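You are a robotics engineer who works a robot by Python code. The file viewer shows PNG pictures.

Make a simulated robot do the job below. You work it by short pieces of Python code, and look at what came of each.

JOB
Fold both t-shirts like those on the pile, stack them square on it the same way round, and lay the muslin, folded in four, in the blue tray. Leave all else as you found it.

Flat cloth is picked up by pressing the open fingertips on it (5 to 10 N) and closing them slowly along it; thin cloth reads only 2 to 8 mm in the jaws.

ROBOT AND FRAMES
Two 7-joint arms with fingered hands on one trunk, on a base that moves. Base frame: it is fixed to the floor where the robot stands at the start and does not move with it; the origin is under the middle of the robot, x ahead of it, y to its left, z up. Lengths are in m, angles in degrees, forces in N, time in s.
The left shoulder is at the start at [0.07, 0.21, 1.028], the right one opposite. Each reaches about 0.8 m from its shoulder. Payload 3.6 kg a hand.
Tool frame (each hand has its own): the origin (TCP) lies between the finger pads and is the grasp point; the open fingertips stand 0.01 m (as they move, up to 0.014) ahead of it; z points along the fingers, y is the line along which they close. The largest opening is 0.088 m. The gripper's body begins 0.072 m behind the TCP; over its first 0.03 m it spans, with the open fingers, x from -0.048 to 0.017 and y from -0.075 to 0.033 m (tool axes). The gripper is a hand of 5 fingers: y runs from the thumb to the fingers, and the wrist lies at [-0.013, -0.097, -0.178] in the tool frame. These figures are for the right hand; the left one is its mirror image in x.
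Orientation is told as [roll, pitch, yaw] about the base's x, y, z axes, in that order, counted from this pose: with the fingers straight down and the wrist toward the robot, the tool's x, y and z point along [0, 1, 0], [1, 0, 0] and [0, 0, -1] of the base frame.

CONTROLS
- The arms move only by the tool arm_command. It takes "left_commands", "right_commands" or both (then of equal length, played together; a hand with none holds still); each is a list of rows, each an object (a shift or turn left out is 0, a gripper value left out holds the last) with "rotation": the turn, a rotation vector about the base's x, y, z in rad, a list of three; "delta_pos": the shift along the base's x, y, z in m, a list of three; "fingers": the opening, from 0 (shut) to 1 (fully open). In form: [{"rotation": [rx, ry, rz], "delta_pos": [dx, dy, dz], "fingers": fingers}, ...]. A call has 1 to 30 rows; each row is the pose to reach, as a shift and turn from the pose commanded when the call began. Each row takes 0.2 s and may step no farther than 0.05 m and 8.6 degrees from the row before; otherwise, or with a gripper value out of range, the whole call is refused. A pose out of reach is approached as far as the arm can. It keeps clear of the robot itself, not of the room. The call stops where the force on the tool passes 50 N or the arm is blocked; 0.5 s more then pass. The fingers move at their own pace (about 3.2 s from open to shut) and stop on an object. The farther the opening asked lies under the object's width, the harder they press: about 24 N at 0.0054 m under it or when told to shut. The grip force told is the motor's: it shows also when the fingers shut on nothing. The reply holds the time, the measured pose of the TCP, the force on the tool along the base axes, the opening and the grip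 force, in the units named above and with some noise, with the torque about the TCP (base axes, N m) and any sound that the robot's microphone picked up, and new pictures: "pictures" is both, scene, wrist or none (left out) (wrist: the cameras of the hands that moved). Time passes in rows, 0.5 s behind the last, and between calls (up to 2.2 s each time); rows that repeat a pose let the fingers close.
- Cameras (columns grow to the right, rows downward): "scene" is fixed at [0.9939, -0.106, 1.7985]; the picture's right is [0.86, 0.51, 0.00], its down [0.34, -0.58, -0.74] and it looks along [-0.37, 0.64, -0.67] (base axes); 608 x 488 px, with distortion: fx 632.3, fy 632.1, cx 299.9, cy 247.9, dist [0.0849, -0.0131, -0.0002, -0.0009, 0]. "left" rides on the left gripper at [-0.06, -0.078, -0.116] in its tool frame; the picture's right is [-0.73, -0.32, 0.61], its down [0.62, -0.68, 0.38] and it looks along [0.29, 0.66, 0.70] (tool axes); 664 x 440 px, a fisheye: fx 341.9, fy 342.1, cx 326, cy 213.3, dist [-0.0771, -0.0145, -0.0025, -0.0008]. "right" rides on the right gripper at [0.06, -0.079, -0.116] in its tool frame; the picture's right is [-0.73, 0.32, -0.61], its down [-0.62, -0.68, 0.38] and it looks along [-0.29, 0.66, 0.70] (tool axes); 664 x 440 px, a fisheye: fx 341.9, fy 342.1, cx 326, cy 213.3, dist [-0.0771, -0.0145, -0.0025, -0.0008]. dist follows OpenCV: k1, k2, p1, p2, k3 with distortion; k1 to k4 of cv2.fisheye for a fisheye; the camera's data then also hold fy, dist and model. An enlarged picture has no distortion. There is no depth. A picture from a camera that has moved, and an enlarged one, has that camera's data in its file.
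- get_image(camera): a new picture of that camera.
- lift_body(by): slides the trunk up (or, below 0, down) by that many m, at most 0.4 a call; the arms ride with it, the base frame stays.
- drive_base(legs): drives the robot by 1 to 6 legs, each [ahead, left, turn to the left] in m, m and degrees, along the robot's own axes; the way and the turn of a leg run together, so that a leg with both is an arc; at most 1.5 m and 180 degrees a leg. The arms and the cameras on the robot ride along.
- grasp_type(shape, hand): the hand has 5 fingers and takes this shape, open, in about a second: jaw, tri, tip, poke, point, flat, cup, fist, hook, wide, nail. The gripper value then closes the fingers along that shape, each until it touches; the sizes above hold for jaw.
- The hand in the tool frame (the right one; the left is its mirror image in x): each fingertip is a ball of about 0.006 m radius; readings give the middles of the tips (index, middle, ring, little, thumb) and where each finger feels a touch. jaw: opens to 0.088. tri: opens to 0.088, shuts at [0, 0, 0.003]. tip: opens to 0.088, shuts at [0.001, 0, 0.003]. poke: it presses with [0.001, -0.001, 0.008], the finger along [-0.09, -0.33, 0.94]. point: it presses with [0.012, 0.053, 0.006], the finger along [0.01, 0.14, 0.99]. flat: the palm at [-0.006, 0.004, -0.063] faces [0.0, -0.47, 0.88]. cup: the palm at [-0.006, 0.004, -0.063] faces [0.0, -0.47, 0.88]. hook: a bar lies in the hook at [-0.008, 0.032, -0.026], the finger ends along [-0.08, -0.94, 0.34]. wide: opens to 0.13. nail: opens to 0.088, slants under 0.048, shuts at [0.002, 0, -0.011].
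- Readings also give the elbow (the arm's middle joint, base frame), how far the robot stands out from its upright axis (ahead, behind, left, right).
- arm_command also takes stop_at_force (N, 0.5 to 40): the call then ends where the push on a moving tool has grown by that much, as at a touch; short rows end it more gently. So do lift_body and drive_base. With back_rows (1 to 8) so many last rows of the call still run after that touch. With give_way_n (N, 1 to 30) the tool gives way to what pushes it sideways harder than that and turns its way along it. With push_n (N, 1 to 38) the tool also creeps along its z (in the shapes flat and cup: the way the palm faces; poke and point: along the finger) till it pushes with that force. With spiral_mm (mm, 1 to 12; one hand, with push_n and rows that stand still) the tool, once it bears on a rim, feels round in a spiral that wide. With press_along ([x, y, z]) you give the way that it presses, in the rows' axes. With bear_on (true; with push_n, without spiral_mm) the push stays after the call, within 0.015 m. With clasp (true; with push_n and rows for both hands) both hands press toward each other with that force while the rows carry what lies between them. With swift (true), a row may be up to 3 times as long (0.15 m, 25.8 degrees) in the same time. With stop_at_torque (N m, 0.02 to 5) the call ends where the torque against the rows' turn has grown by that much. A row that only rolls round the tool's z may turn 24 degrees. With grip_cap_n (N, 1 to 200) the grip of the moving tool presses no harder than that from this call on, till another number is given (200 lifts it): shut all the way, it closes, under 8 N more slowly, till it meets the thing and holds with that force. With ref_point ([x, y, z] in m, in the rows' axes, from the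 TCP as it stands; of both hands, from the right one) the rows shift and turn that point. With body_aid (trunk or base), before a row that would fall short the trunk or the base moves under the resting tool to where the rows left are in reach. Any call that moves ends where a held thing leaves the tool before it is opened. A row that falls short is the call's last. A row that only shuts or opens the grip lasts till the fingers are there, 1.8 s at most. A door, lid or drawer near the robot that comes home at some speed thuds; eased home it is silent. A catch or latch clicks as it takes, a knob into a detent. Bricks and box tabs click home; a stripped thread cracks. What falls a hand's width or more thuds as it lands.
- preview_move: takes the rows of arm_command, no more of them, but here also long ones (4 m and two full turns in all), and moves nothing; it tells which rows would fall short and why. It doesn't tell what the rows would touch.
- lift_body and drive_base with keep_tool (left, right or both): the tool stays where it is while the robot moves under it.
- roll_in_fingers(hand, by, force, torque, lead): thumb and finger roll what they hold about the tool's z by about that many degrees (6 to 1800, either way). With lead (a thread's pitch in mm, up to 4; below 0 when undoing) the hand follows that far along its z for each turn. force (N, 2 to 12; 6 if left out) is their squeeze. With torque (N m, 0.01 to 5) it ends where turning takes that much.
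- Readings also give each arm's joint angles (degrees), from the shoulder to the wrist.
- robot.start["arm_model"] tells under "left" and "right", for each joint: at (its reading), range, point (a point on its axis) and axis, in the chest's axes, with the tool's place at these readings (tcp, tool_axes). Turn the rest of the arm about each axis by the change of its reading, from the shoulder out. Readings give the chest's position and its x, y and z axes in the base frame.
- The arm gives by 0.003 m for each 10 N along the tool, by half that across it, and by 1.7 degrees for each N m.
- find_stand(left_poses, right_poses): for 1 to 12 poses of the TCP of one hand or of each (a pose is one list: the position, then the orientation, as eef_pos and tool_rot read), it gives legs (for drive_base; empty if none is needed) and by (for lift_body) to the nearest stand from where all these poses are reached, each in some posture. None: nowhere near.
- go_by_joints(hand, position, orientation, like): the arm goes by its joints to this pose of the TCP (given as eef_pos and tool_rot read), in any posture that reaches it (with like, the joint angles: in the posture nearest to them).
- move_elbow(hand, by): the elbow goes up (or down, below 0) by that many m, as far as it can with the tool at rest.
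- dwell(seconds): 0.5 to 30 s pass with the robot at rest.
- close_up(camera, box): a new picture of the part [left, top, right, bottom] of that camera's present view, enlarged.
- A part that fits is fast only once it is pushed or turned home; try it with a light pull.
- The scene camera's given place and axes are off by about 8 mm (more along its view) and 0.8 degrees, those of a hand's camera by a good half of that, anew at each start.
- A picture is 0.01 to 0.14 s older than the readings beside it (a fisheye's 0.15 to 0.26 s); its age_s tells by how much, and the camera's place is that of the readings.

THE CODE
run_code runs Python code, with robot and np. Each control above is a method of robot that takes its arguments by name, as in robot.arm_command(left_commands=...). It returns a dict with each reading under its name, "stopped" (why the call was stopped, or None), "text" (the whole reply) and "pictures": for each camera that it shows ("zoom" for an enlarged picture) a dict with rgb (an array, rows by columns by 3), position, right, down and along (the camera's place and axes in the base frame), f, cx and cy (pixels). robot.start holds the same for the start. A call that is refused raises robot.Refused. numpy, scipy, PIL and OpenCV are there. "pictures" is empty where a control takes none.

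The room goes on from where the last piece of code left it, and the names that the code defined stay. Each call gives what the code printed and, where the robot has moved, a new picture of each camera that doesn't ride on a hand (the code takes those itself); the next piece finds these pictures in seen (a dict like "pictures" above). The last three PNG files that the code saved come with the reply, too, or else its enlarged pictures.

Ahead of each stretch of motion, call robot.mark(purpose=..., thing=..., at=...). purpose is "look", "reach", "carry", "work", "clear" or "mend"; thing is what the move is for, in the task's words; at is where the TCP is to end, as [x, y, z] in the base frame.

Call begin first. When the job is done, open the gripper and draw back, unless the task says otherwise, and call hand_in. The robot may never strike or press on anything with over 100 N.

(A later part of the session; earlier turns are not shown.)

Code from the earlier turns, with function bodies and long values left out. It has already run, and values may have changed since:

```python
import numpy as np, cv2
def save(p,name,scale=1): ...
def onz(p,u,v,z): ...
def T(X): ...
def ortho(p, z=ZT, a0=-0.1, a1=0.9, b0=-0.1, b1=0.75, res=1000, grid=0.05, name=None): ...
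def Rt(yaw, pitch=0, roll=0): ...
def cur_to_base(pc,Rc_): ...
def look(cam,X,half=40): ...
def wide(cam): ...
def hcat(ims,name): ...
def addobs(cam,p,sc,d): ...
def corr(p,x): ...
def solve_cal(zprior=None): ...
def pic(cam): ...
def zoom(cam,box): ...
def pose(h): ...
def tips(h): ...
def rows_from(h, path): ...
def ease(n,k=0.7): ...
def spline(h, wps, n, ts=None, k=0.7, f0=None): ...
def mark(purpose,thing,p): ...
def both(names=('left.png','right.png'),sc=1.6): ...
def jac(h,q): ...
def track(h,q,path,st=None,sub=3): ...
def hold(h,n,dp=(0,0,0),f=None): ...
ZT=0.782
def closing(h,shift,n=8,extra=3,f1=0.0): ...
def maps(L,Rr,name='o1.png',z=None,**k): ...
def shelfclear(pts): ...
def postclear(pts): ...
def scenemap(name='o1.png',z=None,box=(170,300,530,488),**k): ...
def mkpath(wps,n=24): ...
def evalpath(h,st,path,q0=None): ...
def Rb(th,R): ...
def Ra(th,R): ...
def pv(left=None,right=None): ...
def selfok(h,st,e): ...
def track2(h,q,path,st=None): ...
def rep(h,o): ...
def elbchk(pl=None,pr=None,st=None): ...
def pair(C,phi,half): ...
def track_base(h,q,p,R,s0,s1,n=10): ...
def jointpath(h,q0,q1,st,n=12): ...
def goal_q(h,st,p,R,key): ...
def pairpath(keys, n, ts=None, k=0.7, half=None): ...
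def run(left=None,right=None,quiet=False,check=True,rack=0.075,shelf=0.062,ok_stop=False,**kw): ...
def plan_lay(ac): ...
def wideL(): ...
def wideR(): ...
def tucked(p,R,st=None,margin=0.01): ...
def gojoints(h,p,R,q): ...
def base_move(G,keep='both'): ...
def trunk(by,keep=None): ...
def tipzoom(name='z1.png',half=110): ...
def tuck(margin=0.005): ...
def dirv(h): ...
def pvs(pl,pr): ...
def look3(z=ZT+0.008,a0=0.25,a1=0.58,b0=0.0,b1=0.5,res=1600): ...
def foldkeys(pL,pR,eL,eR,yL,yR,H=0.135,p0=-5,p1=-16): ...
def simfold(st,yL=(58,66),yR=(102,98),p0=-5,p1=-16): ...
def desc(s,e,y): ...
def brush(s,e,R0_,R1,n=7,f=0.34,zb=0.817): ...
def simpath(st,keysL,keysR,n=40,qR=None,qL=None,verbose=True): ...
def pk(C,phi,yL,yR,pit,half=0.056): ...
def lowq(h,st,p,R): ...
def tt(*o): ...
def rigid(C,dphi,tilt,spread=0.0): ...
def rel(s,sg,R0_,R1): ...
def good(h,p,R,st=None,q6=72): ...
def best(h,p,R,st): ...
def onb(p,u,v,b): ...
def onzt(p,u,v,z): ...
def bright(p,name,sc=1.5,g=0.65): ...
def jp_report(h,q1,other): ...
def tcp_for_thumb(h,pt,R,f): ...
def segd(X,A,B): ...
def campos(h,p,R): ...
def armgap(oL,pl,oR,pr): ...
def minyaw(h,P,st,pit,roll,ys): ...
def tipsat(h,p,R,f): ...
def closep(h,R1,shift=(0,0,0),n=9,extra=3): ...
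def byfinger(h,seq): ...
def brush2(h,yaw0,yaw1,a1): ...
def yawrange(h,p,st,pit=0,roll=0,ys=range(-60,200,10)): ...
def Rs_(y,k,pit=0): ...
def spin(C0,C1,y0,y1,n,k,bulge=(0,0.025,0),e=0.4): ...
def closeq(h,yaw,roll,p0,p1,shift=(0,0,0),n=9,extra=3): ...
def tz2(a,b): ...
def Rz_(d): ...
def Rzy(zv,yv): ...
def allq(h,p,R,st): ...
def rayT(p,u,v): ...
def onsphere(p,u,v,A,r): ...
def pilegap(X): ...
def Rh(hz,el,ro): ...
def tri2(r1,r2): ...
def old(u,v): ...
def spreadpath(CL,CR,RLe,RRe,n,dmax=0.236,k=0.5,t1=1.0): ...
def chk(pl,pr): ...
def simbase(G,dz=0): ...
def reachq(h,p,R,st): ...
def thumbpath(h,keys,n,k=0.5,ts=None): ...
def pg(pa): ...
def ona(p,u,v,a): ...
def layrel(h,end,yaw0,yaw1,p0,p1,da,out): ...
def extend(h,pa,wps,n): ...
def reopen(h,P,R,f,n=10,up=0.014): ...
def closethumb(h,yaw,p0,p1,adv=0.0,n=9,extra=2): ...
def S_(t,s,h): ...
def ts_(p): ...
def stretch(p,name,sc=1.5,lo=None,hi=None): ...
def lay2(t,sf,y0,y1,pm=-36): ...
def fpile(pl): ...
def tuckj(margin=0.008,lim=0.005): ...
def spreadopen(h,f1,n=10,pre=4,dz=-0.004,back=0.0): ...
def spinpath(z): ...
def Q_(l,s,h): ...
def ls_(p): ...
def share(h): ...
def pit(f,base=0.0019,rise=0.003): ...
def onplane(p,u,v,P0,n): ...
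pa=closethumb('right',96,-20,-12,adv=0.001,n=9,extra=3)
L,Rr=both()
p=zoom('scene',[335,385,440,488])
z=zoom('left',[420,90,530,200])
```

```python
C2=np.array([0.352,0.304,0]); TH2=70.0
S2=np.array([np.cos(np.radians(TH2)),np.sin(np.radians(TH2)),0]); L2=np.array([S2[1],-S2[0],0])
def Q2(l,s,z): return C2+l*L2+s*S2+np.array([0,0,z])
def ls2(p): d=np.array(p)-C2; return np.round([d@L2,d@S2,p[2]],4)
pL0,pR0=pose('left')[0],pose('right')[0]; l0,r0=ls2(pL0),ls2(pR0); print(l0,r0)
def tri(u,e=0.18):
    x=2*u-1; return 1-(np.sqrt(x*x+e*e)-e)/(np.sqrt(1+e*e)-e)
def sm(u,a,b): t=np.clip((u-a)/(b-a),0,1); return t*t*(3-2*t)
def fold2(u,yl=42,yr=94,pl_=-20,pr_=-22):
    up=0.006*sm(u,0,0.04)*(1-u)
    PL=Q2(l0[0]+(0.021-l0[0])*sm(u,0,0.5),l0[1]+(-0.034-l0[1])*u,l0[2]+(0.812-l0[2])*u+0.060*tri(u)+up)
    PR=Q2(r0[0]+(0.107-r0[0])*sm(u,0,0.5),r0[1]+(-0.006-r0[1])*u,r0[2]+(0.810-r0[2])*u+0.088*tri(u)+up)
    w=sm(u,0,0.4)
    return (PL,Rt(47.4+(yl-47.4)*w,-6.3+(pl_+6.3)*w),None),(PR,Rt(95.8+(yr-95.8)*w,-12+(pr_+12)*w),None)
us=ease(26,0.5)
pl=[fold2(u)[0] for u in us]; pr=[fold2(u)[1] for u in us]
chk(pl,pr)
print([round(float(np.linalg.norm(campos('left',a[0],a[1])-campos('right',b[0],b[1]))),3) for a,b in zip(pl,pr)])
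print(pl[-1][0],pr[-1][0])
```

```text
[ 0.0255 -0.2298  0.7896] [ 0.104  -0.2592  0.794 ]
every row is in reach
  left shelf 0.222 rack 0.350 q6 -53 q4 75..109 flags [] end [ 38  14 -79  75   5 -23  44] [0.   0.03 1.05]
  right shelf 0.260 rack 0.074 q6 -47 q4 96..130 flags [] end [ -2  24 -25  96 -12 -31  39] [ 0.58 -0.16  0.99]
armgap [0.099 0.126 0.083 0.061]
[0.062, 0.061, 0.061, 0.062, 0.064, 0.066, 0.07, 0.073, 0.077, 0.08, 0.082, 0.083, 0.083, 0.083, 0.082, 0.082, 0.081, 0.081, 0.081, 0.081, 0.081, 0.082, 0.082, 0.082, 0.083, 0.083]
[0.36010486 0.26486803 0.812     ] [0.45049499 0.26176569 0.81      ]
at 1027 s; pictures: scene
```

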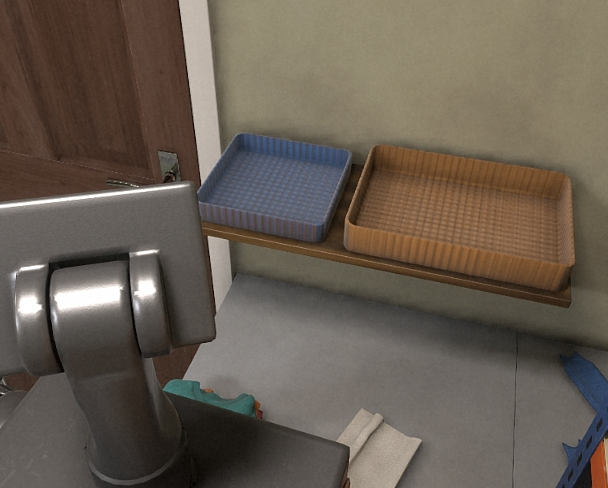

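```python
for kw in [dict(yl=40,yr=86),dict(yl=38,yr=82),dict(yl=38,yr=82,pr_=-26,pl_=-22),dict(yl=42,yr=80,pr_=-26,pl_=-24)]:
    pl=[fold2(u,**kw)[0] for u in us]; pr=[fold2(u,**kw)[1] for u in us]
    print(kw); chk(pl,pr)
    print([round(float(np.linalg.norm(campos('left',a[0],a[1])-campos('right',b[0],b[1]))),3) for a,b in zip(pl,pr)][::2])
```

```text
{'yl': 40, 'yr': 86}
every row is in reach
  left shelf 0.219 rack 0.352 q6 -53 q4 74..109 flags [] end [ 40  15 -80  74   8 -21  42] [-0.    0.04  1.05]
  right shelf 0.262 rack 0.098 q6 -50 q4 96..130 flags [] end [ -4  16 -20  96 -21 -35  42] [ 0.54 -0.17  0.98]
armgap [0.099 0.111 0.083 0.06 ]
[0.062, 0.06, 0.06, 0.062, 0.066, 0.069, 0.07, 0.069, 0.068, 0.068, 0.069, 0.07, 0.071]
{'yl': 38, 'yr': 82}
every row is in reach
  left shelf 0.215 rack 0.355 q6 -53 q4 73..109 flags [] end [ 41  15 -83  73  11 -19  41] [-0.    0.05  1.06]
  right shelf 0.262 rack 0.098 q6 -51 q4 96..129 flags [] end [ -5  12 -18  96 -26 -37  44] [ 0.52 -0.17  0.98]
armgap [0.099 0.105 0.083 0.059]
[0.062, 0.06, 0.059, 0.059, 0.062, 0.065, 0.066, 0.065, 0.064, 0.064, 0.065, 0.066, 0.068]
{'yl': 38, 'yr': 82, 'pr_': -26, 'pl_': -22}
every row is in reach
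  left shelf 0.221 rack 0.357 q6 -53 q4 73..109 flags [] end [ 40  15 -81  73   6 -17  43] [-0.    0.04  1.05]
  right shelf 0.272 rack 0.099 q6 -45 q4 95..128 flags [] end [ -6  11 -17  95 -33 -32  48] [ 0.51 -0.18  0.98]
armgap [0.099 0.107 0.083 0.06 ]
[0.062, 0.06, 0.06, 0.061, 0.064, 0.066, 0.067, 0.066, 0.065, 0.065, 0.066, 0.068, 0.069]
{'yl': 42, 'yr': 80, 'pr_': -26, 'pl_': -24}
every row is in reach
  left shelf 0.233 rack 0.354 q6 -53 q4 74..109 flags [] end [ 35  15 -76  74  -4 -19  49] [-0.    0.02  1.04]
  right shelf 0.272 rack 0.099 q6 -46 q4 95..127 flags [] end [ -7   9 -16  95 -36 -33  49] [ 0.5  -0.18  0.98]
armgap [0.099 0.099 0.083 0.054]
[0.062, 0.059, 0.057, 0.054, 0.054, 0.055, 0.057, 0.056, 0.055, 0.055, 0.056, 0.058, 0.059]
at 1027 s; pictures: scene
```

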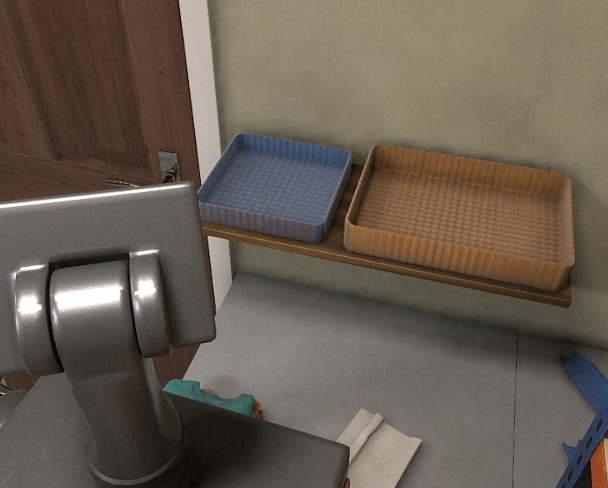

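```python
KW=dict(yl=40,yr=85,pr_=-24,pl_=-20)
us=0.45*ease(13,0.5)
pl=[fold2(u,**KW)[0] for u in us]; pr=[fold2(u,**KW)[1] for u in us]
chk(pl,pr)
mark('work','muslin',fold2(1,**KW)[1][0])
run(left=pl,right=pr,rack=0.09,ok_stop=True)
L,Rr=both()
p=zoom('scene',[335,385,440,488]); save(p,'z.png',1)
```

```text
every row is in reach
  left shelf 0.264 rack 0.384 q6 -53 q4 107..109 flags [] end [ 29  29 -77 107  -2 -38  45] [-0.08 -0.01  1.04]
  right shelf 0.334 rack 0.098 q6 -46 q4 122..129 flags [] end [-29  14 -23 129 -36 -46  42] [ 0.52 -0.3   1.  ]
armgap [0.099 0.129 0.083 0.06 ]
stopped: None t 1031.3
left [0.3223 0.1637 0.8581] [ -0.1 -19.6  40.2] F [-0.5  1.  -2.5] w 0.0065 g 11.7 elb [-0.08 -0.01  1.04] q [ 29  29 -76 107  -1 -38  44]
right [0.4019 0.1308 0.8882] [  0.  -23.9  84.9] F [ 0.5 -0.8 -0.2] w 0.0 g 12.0 elb [ 0.52 -0.3   1.  ] q [-28  14 -23 129 -36 -46  42]
stand [ 0.248 -0.235 87.8    1.281] out [0.45, 0.27, 0.4, 0.34]
at 1031 s; pictures: scene, left.png, right.png, z.png
```

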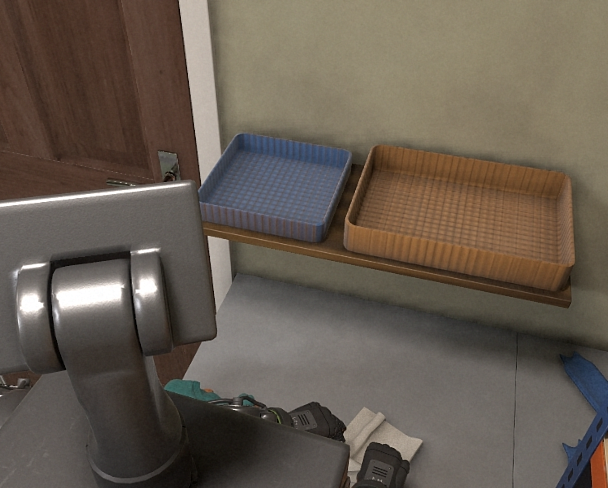

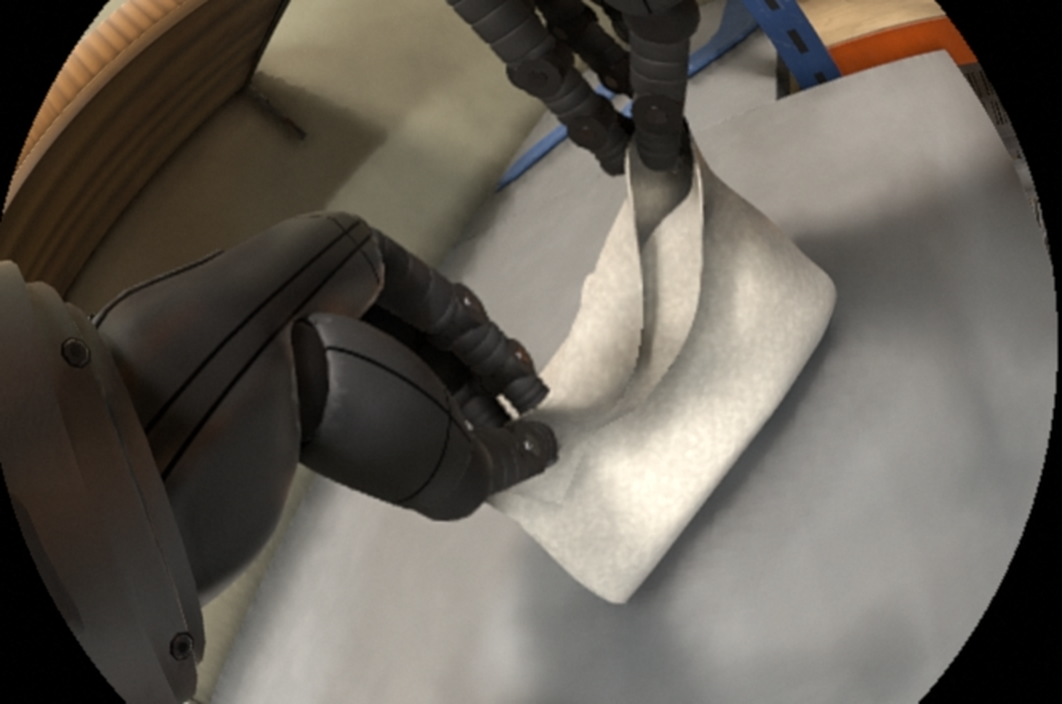

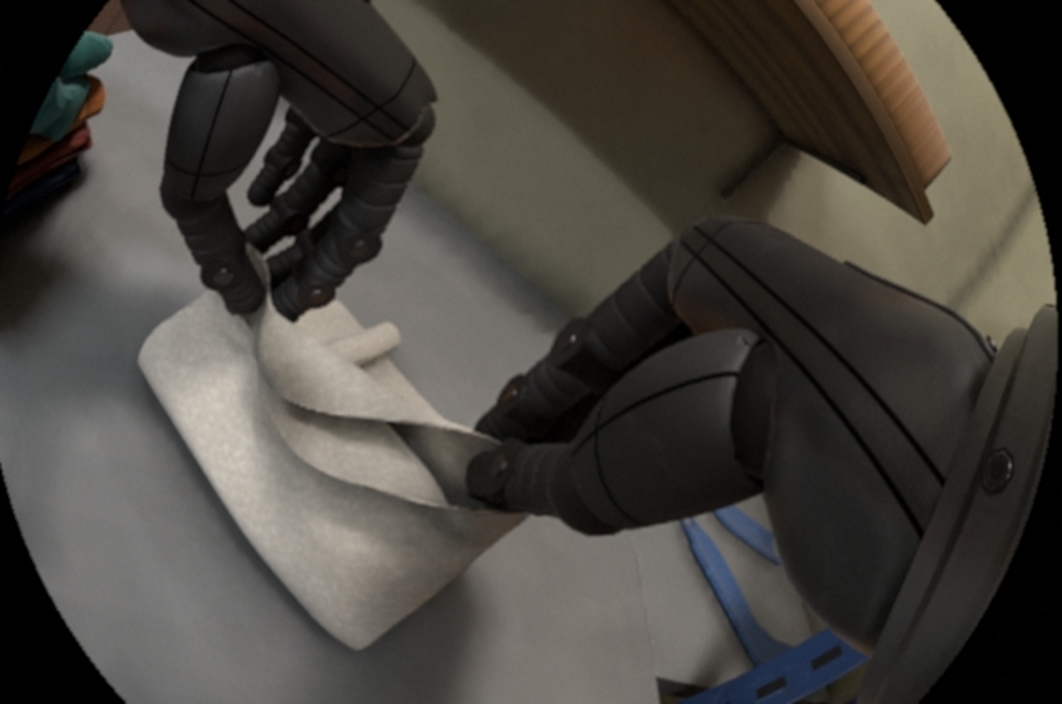

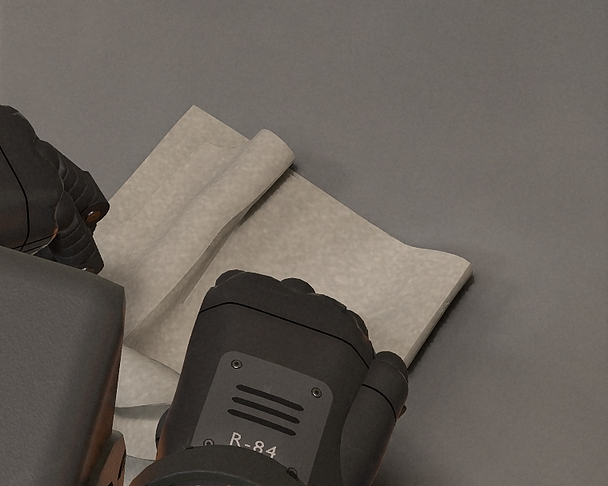

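```python
z=zoom('right',[90,120,260,290]); save(bright(z) if False else z,'z1.png',1)
z2=zoom('left',[270,200,420,350]); save(z2,'z2.png',1)
```

```text
at 1031 s; pictures: z1.png, z2.png
```

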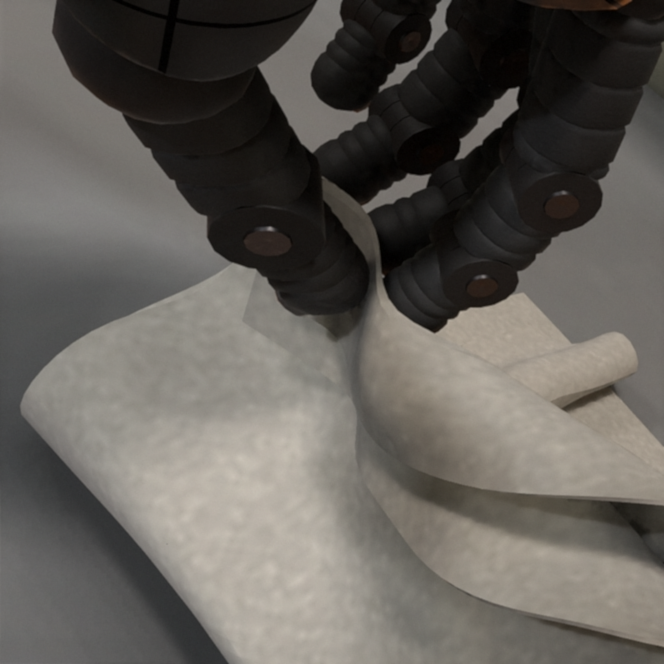

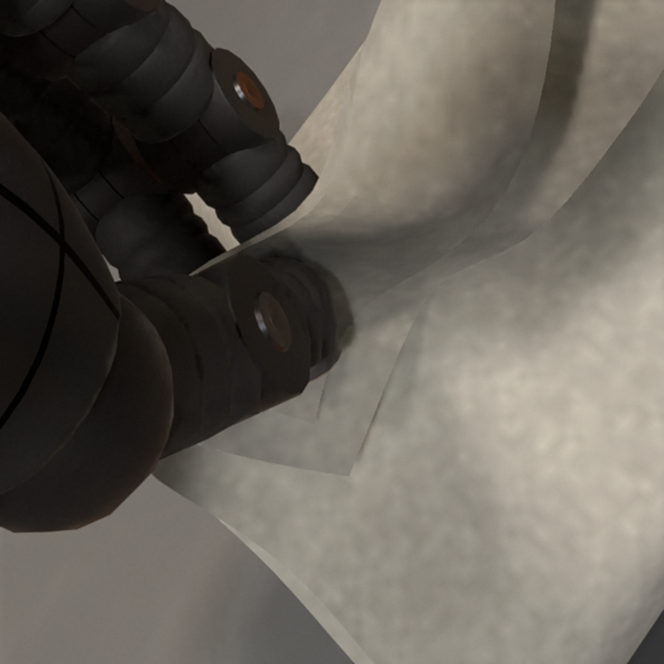

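```python
def tt(*o):
    # o: (pic,u,v) tuples -> table point, residual
    A=np.zeros((3,3));b=np.zeros(3);rs=[]
    for p_,u,v in o:
        X=np.array(T(onz(p_,u,v,0.70)));Y=np.array(T(onz(p_,u,v,0.80))); d=(Y-X)/np.linalg.norm(Y-X); M=np.eye(3)-np.outer(d,d); A+=M;b+=M@X; rs.append((X,M))
    P=np.linalg.solve(A,b); return np.round(P,4),[round(float(np.linalg.norm(M@(P-X))),4) for X,M in rs]
print(tt((z,243,320),(z2,350,474)))
us=0.45+(0.90-0.45)*ease(12,0.5)
pl=[fold2(u,**KW)[0] for u in us]; pr=[fold2(u,**KW)[1] for u in us]
chk(pl,pr)
run(left=pl,right=pr,rack=0.09,ok_stop=True)
L,Rr=both()
p=zoom('scene',[325,375,440,488]); save(p,'z.png',1)
```

```text
(array([0.3111, 0.1694, 0.8314]), [0.0005, 0.0005])
every row is in reach
  left shelf 0.223 rack 0.356 q6 -38 q4 82..107 flags [] end [ 37  18 -79  82   7 -25  42] [-0.02  0.03  1.05]
  right shelf 0.271 rack 0.112 q6 -48 q4 104..129 flags [] end [ -9  15 -19 104 -26 -37  44] [ 0.53 -0.2   0.98]
armgap [0.132 0.114 0.088 0.065]
stopped: None t 1034.2
left [0.3536 0.2461 0.8244] [  0.1 -20.2  40.1] F [-0.3  0.5 -1.9] w 0.0065 g 11.9 elb [-0.02  0.03  1.04] q [ 37  18 -79  83   5 -25  43]
right [0.4419 0.2381 0.8294] [  0.1 -23.9  84.9] F [-0.3 -2.4 -0.2] w 0.0 g 11.8 elb [ 0.53 -0.2   0.98] q [ -9  15 -19 104 -26 -38  44]
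stand [ 0.248 -0.235 87.8    1.28 ] out [0.53, 0.27, 0.35, 0.35]
at 1034 s; pictures: scene, left.png, right.png, z.png
```

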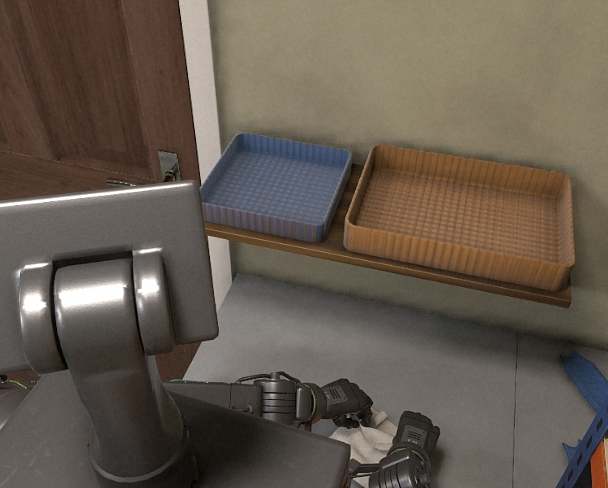

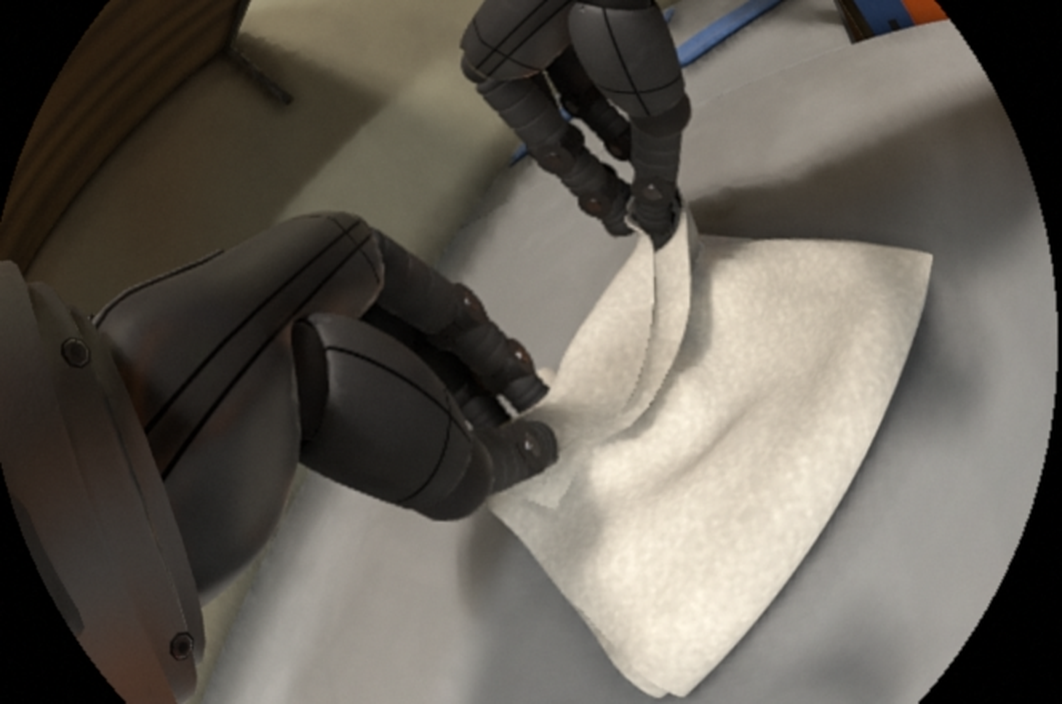

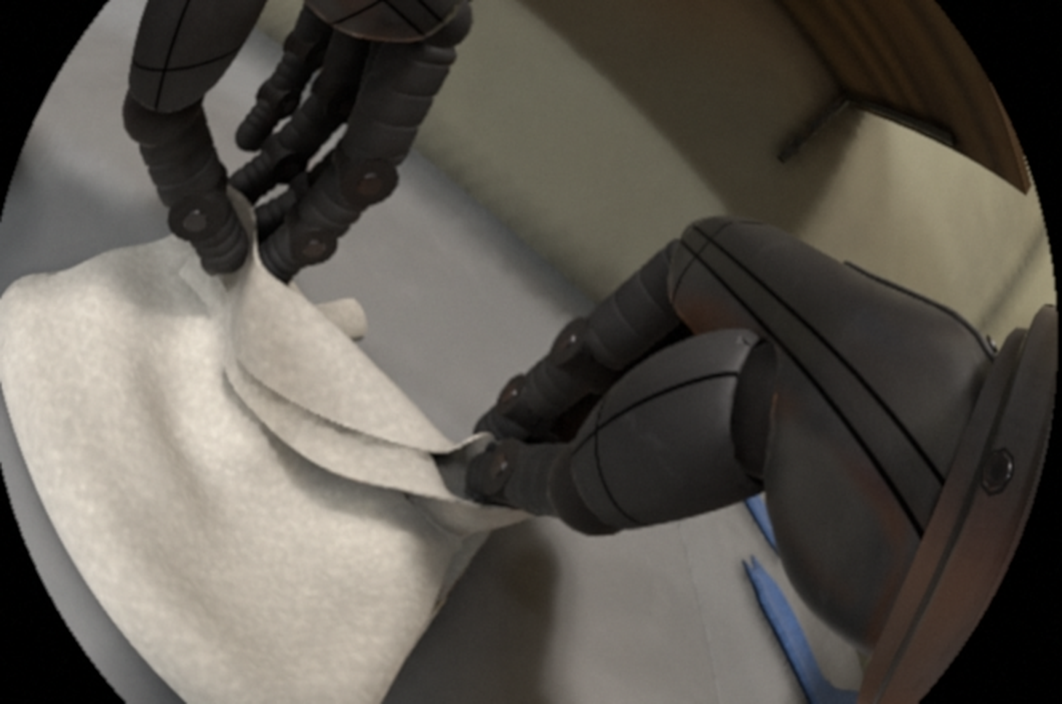

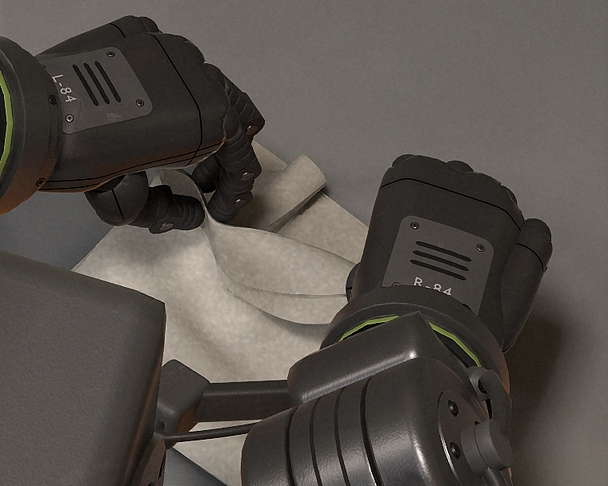

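```python
for u,v in[(932,257),(870,440),(780,590),(685,694),(660,697),(590,620)]:
    print((u,v),[ls2(T(onz(L,u/1.6,v/1.6,zz))) for zz in (0.790,0.800)])
print(ls2(pose('left')[0]),ls2(pose('right')[0]))
ortho(p,z=ZT+0.003,a0=0.25,a1=0.55,b0=0.10,b1=0.38,res=2500,grid=0.02,name='o.png')
ortho(L,z=0.795,a0=0.25,a1=0.55,b0=0.10,b1=0.38,res=2500,grid=0.02,name='o2.png')
print(tt((L,540/1.6,507/1.6),(Rr,180/1.6,268/1.6)))
```

```text
(932, 257) [array([ 0.1218, -0.1314,  0.79  ]), array([ 0.1124, -0.1361,  0.8   ])]
(870, 440) [array([ 0.0612, -0.1309,  0.79  ]), array([ 0.057 , -0.1356,  0.8   ])]
(780, 590) [array([ 0.0197, -0.129 ,  0.79  ]), array([ 0.0192, -0.1338,  0.8   ])]
(685, 694) [array([-0.013 , -0.1255,  0.79  ]), array([-0.0107, -0.1306,  0.8   ])]
(660, 697) [array([-0.0175, -0.1203,  0.79  ]), array([-0.0148, -0.1259,  0.8   ])]
(590, 620) [array([-0.0143, -0.0843,  0.79  ]), array([-0.012 , -0.0929,  0.8   ])]
[ 0.0213 -0.0539  0.8244] [ 0.107  -0.0312  0.8294]
(array([0.3379, 0.2531, 0.8028]), [0.0017, 0.0017])
at 1034 s; pictures: o.png, o2.png
```

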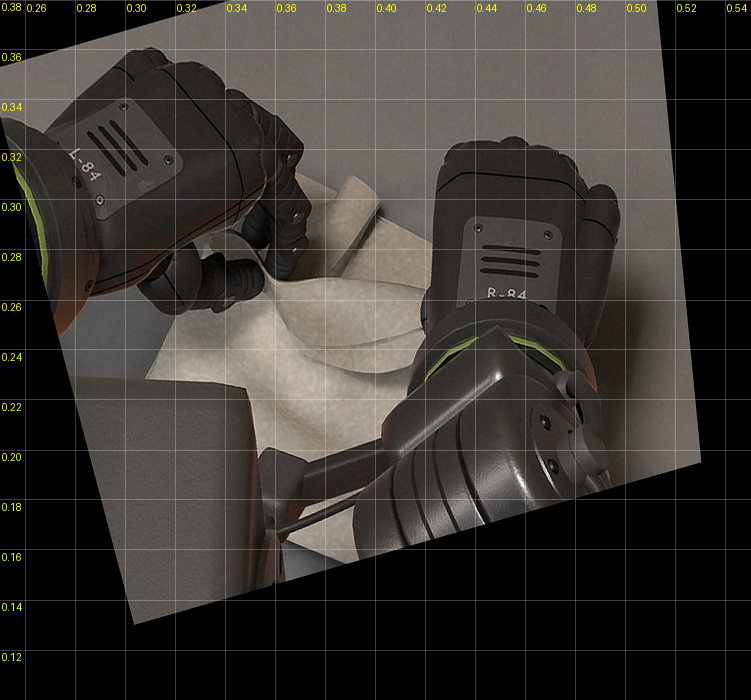

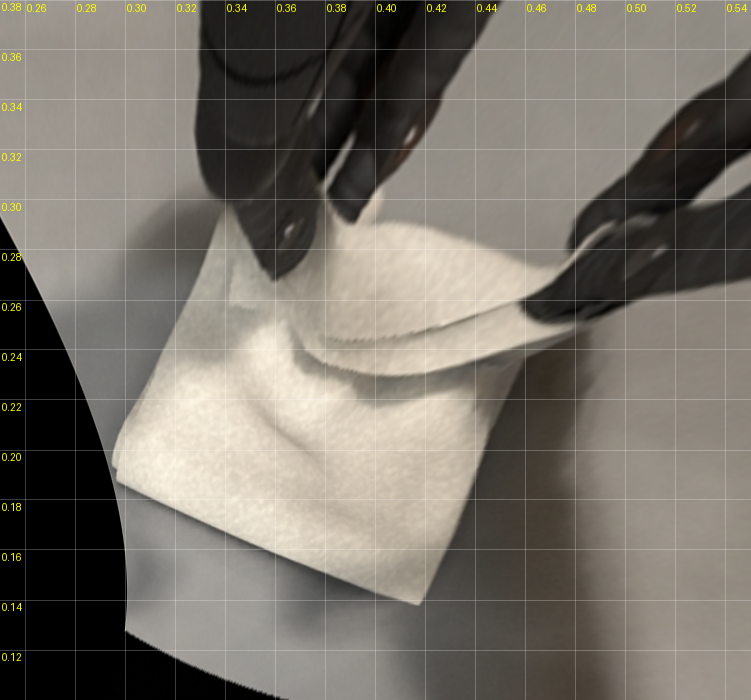

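```python
for yl,yr,pl_,pr_ in[(38,88,2,-2),(36,90,2,0),(34,90,0,0)]:
    pl=spline('left',[(Q2(0.019,-0.038,0.812),Rt(yl,pl_),None)],9)
    pr=spline('right',[(Q2(0.109,-0.007,0.810),Rt(yr,pr_),None)],9)
    print(yl,yr,pl_,pr_); chk(pl,pr)
```

```text
38 88 2 -2
every row is in reach
  left shelf 0.158 rack 0.328 q6 -37 q4 68..82 flags [] end [ 56   8 -95  68  45 -37  27] [0.04 0.1  1.11]
  right shelf 0.209 rack 0.087 q6 -58 q4 96..104 flags [] end [  7  22 -25  96   4 -58  30] [ 0.57 -0.12  1.  ]
armgap [0.13  0.096 0.089 0.056]
36 90 2 0
every row is in reach
  left shelf 0.156 rack 0.329 q6 -35 q4 68..82 flags [] end [ 58   8 -98  68  48 -35  25] [0.04 0.1  1.11]
  right shelf 0.202 rack 0.082 q6 -59 q4 95..104 flags [] end [  9  23 -26  95   8 -59  28] [ 0.57 -0.11  1.  ]
armgap [0.136 0.099 0.089 0.062]
34 90 0 0
every row is in reach
  left shelf 0.159 rack 0.334 q6 -31 q4 68..82 flags [] end [  59    9 -100   68   49  -31   25] [0.03 0.1  1.12]
  right shelf 0.202 rack 0.082 q6 -59 q4 95..104 flags [] end [  9  23 -26  95   8 -59  28] [ 0.57 -0.11  1.  ]
armgap [0.141 0.102 0.089 0.067]
at 1034 s; pictures: scene
```

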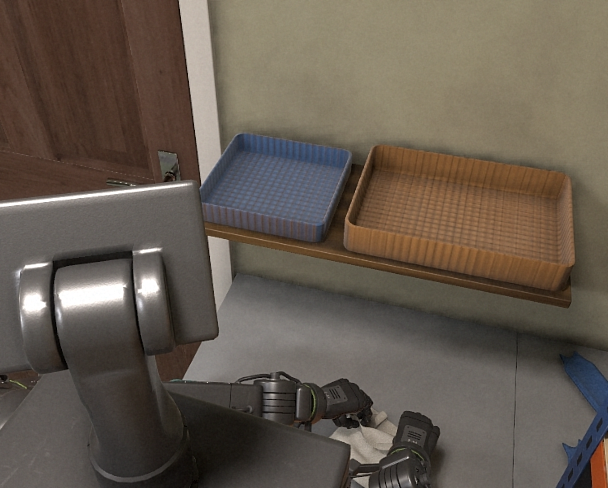

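```python
yl,yr,pl_,pr_=32,84,0,-2
pl=spline('left',[(Q2(0.019,-0.038,0.812),Rt(yl,pl_),None)],9)
pr=spline('right',[(Q2(0.109,-0.007,0.810),Rt(yr,pr_),None)],9)
chk(pl,pr)
run(left=pl,right=pr,rack=0.09,ok_stop=True)
L,Rr=both()
p=zoom('scene',[325,375,440,488]); save(p,'z.png',1)
```

```text
every row is in reach
  left shelf 0.156 rack 0.335 q6 -29 q4 68..82 flags [] end [  60    9 -102   68   53  -29   22] [0.03 0.11 1.12]
  right shelf 0.209 rack 0.098 q6 -60 q4 96..104 flags [] end [  6  19 -23  96   0 -60  32] [ 0.55 -0.12  0.99]
armgap [0.138 0.094 0.089 0.064]
stopped: None t 1036.6
left [0.3568 0.2625 0.8124] [-0.1 -0.1 31.9] F [ 1.2  0.1 -0.7] w 0.0058 g 12.0 elb [0.03 0.11 1.13] q [  62    9 -104   68   53  -28   24]
right [0.4521 0.2597 0.8101] [ 0.1 -2.3 84.3] F [-1.3 -1.2  0.2] w 0.0 g 12.3 elb [ 0.56 -0.12  0.99] q [  6  20 -24  96   0 -60  33]
stand [ 0.248 -0.235 87.8    1.281] out [0.56, 0.27, 0.3, 0.37]
at 1037 s; pictures: scene, left.png, right.png, z.png
```

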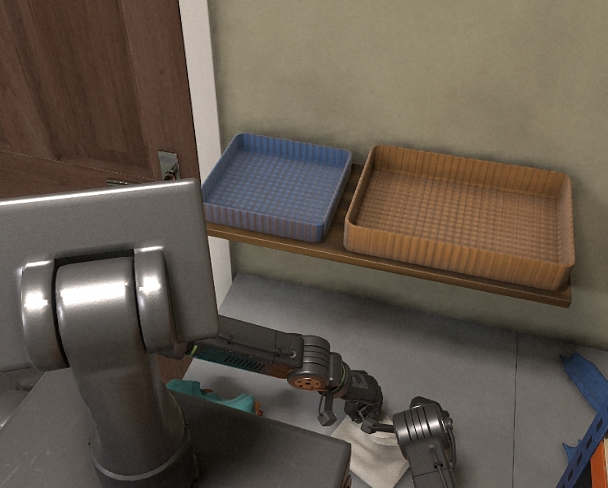

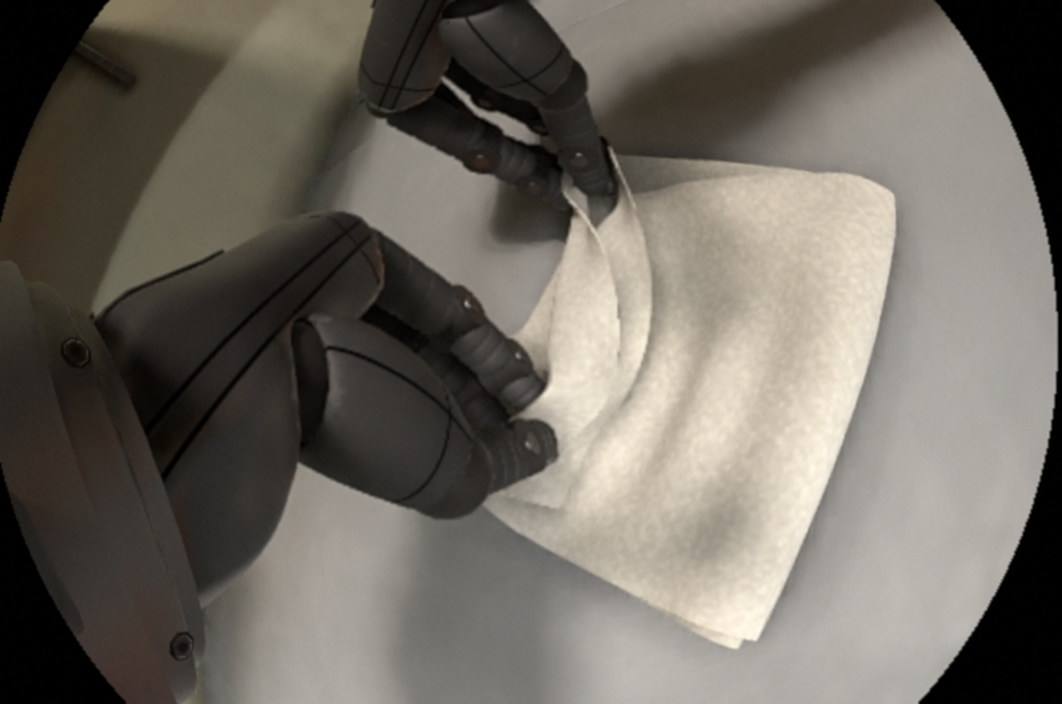

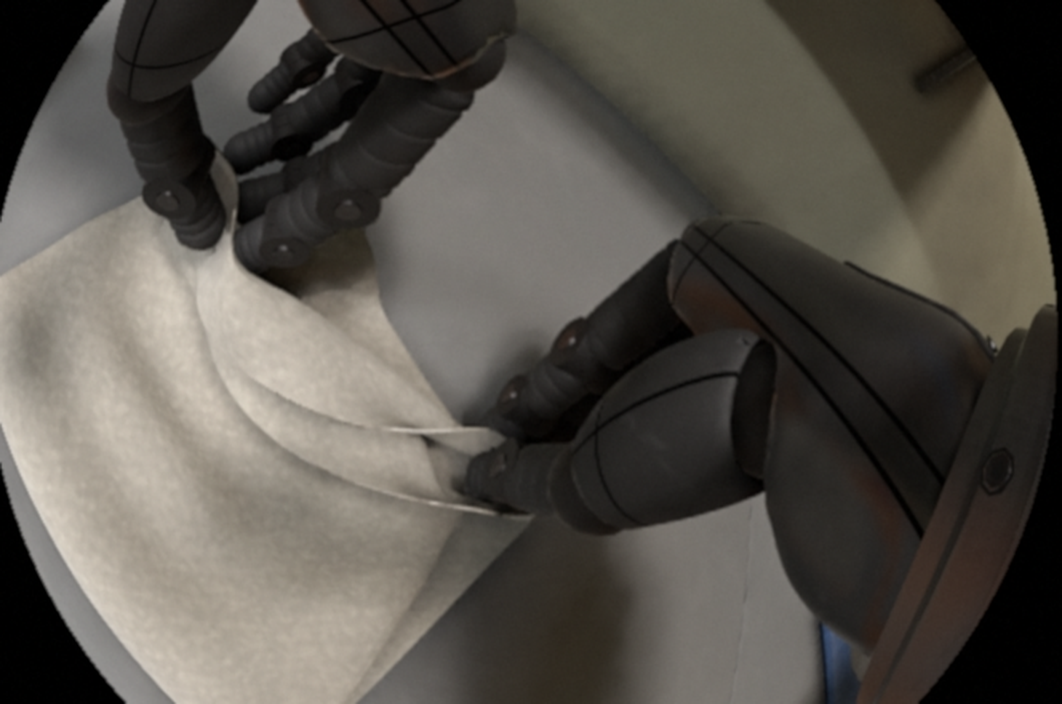

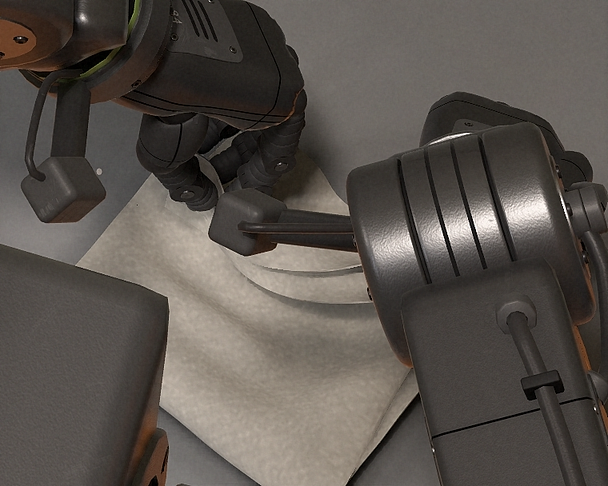

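```python
for u,v in[(893,195),(870,380),(800,540),(757,640),(738,648)]:
    print((u,v),[ls2(T(onz(L,u/1.6,v/1.6,zz))) for zz in (0.790,0.797)])
for u,v in[(365,230),(385,310),(420,370),(450,415),(530,518),(370,680)]:
    print('R',(u,v),[ls2(T(onz(Rr,u/1.6,v/1.6,zz))) for zz in (0.785,0.795)])
ortho(p,z=ZT+0.006,a0=0.25,a1=0.55,b0=0.10,b1=0.38,res=2500,grid=0.02,name='o.png')
ortho(Rr,z=0.788,a0=0.25,a1=0.55,b0=0.10,b1=0.38,res=2500,grid=0.02,name='o2.png')
ortho(L,z=0.792,a0=0.25,a1=0.55,b0=0.10,b1=0.38,res=2500,grid=0.02,name='o3.png')
```

```text
(893, 195) [array([ 0.1189, -0.1222,  0.79  ]), array([ 0.1136, -0.1231,  0.797 ])]
(870, 380) [array([ 0.0586, -0.1216,  0.79  ]), array([ 0.0564, -0.1224,  0.797 ])]
(800, 540) [array([ 0.0141, -0.1153,  0.79  ]), array([ 0.0141, -0.1164,  0.797 ])]
(757, 640) [array([-0.014 , -0.1159,  0.79  ]), array([-0.0127, -0.117 ,  0.797 ])]
(738, 648) [array([-0.0178, -0.1118,  0.79  ]), array([-0.0163, -0.1132,  0.797 ])]
R (365, 230) [array([0.0299, 0.0244, 0.785 ]), array([0.0331, 0.0153, 0.795 ])]
R (385, 310) [array([0.0563, 0.0099, 0.785 ]), array([0.0574, 0.0019, 0.795 ])]
R (420, 370) [array([0.0776, 0.0056, 0.785 ]), array([ 0.0771, -0.002 ,  0.795 ])]
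R (450, 415) [array([0.094 , 0.0032, 0.785 ]), array([ 0.0923, -0.0043,  0.795 ])]
R (530, 518) [array([ 1.357e-01, -4.000e-04,  7.850e-01]), array([ 0.1309, -0.0076,  0.795 ])]
R (370, 680) [array([ 0.1263, -0.0761,  0.785 ]), array([ 0.1222, -0.0776,  0.795 ])]
at 1037 s; pictures: o.png, o2.png, o3.png
```

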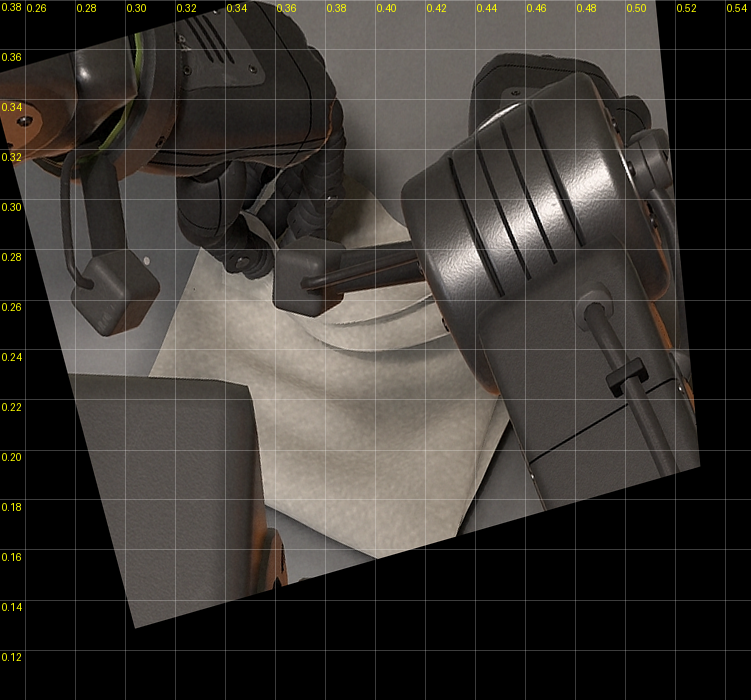

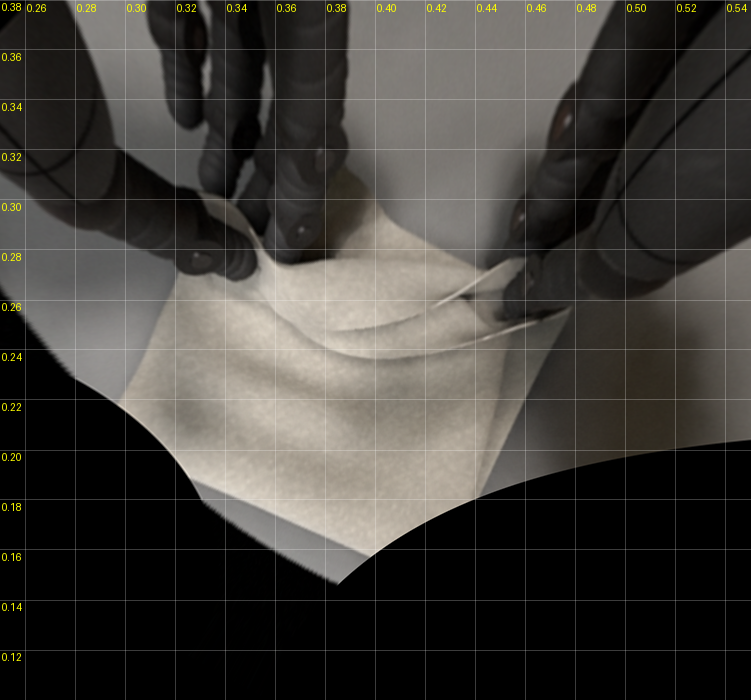

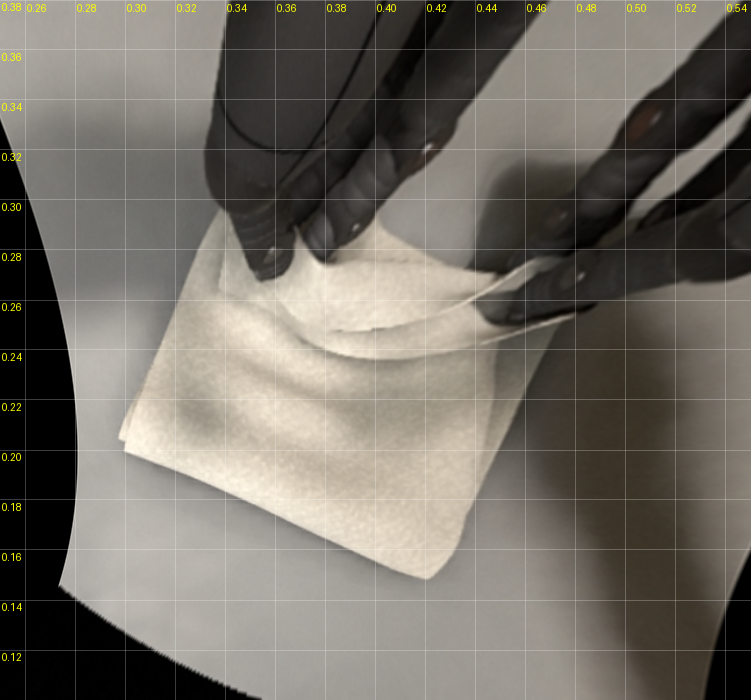

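```python
tL=tips('left')[-1]; print(tL,ls2(tL), tips('right')[-1])
pl=thumbpath('left',[(tL+0.002*S2,Rt(32,-4),0.28),(tL+0.022*S2-0.004*L2+[0,0,0.003],Rt(33,-8),0.30),(tL+0.042*S2-0.012*L2+[0,0,0.016],Rt(34,-12),0.30)],14,ts=[0.4,0.7,1.0])
pr=[(pose('right')[0],pose('right')[1],None)]*len(pl)
chk(pl,pr)
for P,R,f in pl[::3]+[pl[-1]]:
    tl=tipsat('left',P,R,f); print(np.round(tl[0],3),np.round(tl[-1],3),round(f,2))
```

```text
[0.35427527 0.25974793 0.81109547] [ 0.0173 -0.0408  0.8111] [0.44890641 0.25193371 0.80607809]
every row is in reach
  left shelf 0.138 rack 0.331 q6 -28 q4 60..67 flags [] end [  61    7 -101   60   52  -15   21] [0.04 0.11 1.13]
  right shelf 0.211 rack 0.095 q6 -59 q4 96..96 flags [] end [  6  20 -24  96   0 -59  33] [ 0.56 -0.12  0.99]
armgap [0.13  0.093 0.082 0.056]
[0.368 0.263 0.811] [0.352 0.259 0.811] 0.03
[0.381 0.269 0.812] [0.355 0.259 0.812] 0.17
[0.391 0.283 0.815] [0.356 0.267 0.813] 0.29
[0.393 0.303 0.821] [0.358 0.286 0.816] 0.3
[0.392 0.317 0.832] [0.358 0.3   0.826] 0.3
[0.392 0.321 0.835] [0.357 0.303 0.828] 0.3
at 1037 s; pictures: scene
```

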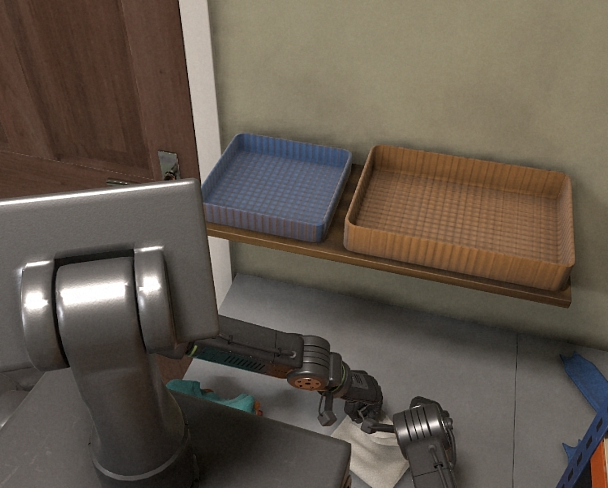

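```python
pl=thumbpath('left',[(tL+0.002*S2,Rt(32,-4),0.28)],7,k=0.1)
mark('clear','muslin',pl[-1][0])
run(left=pl,ok_stop=True)
L,Rr=both()
```

```text
stopped: None t 1038.6
left [0.3709 0.2713 0.8136] [ 0.  -3.8 31.9] F [-0.2 -0.1 -0.6] w 0.0238 g 0.0 elb [0.04 0.1  1.12] q [  60    7 -102   66   50  -25   24]
right [0.4521 0.2595 0.8101] [ 0.1 -2.2 84.3] F [ 0.4 -0.8  0. ] w 0.0 g 11.3 elb [ 0.56 -0.12  0.99] q [  6  20 -24  96   0 -60  33]
stand [ 0.248 -0.235 87.8    1.281] out [0.57, 0.27, 0.29, 0.37]
at 1039 s; pictures: scene, left.png, right.png
```

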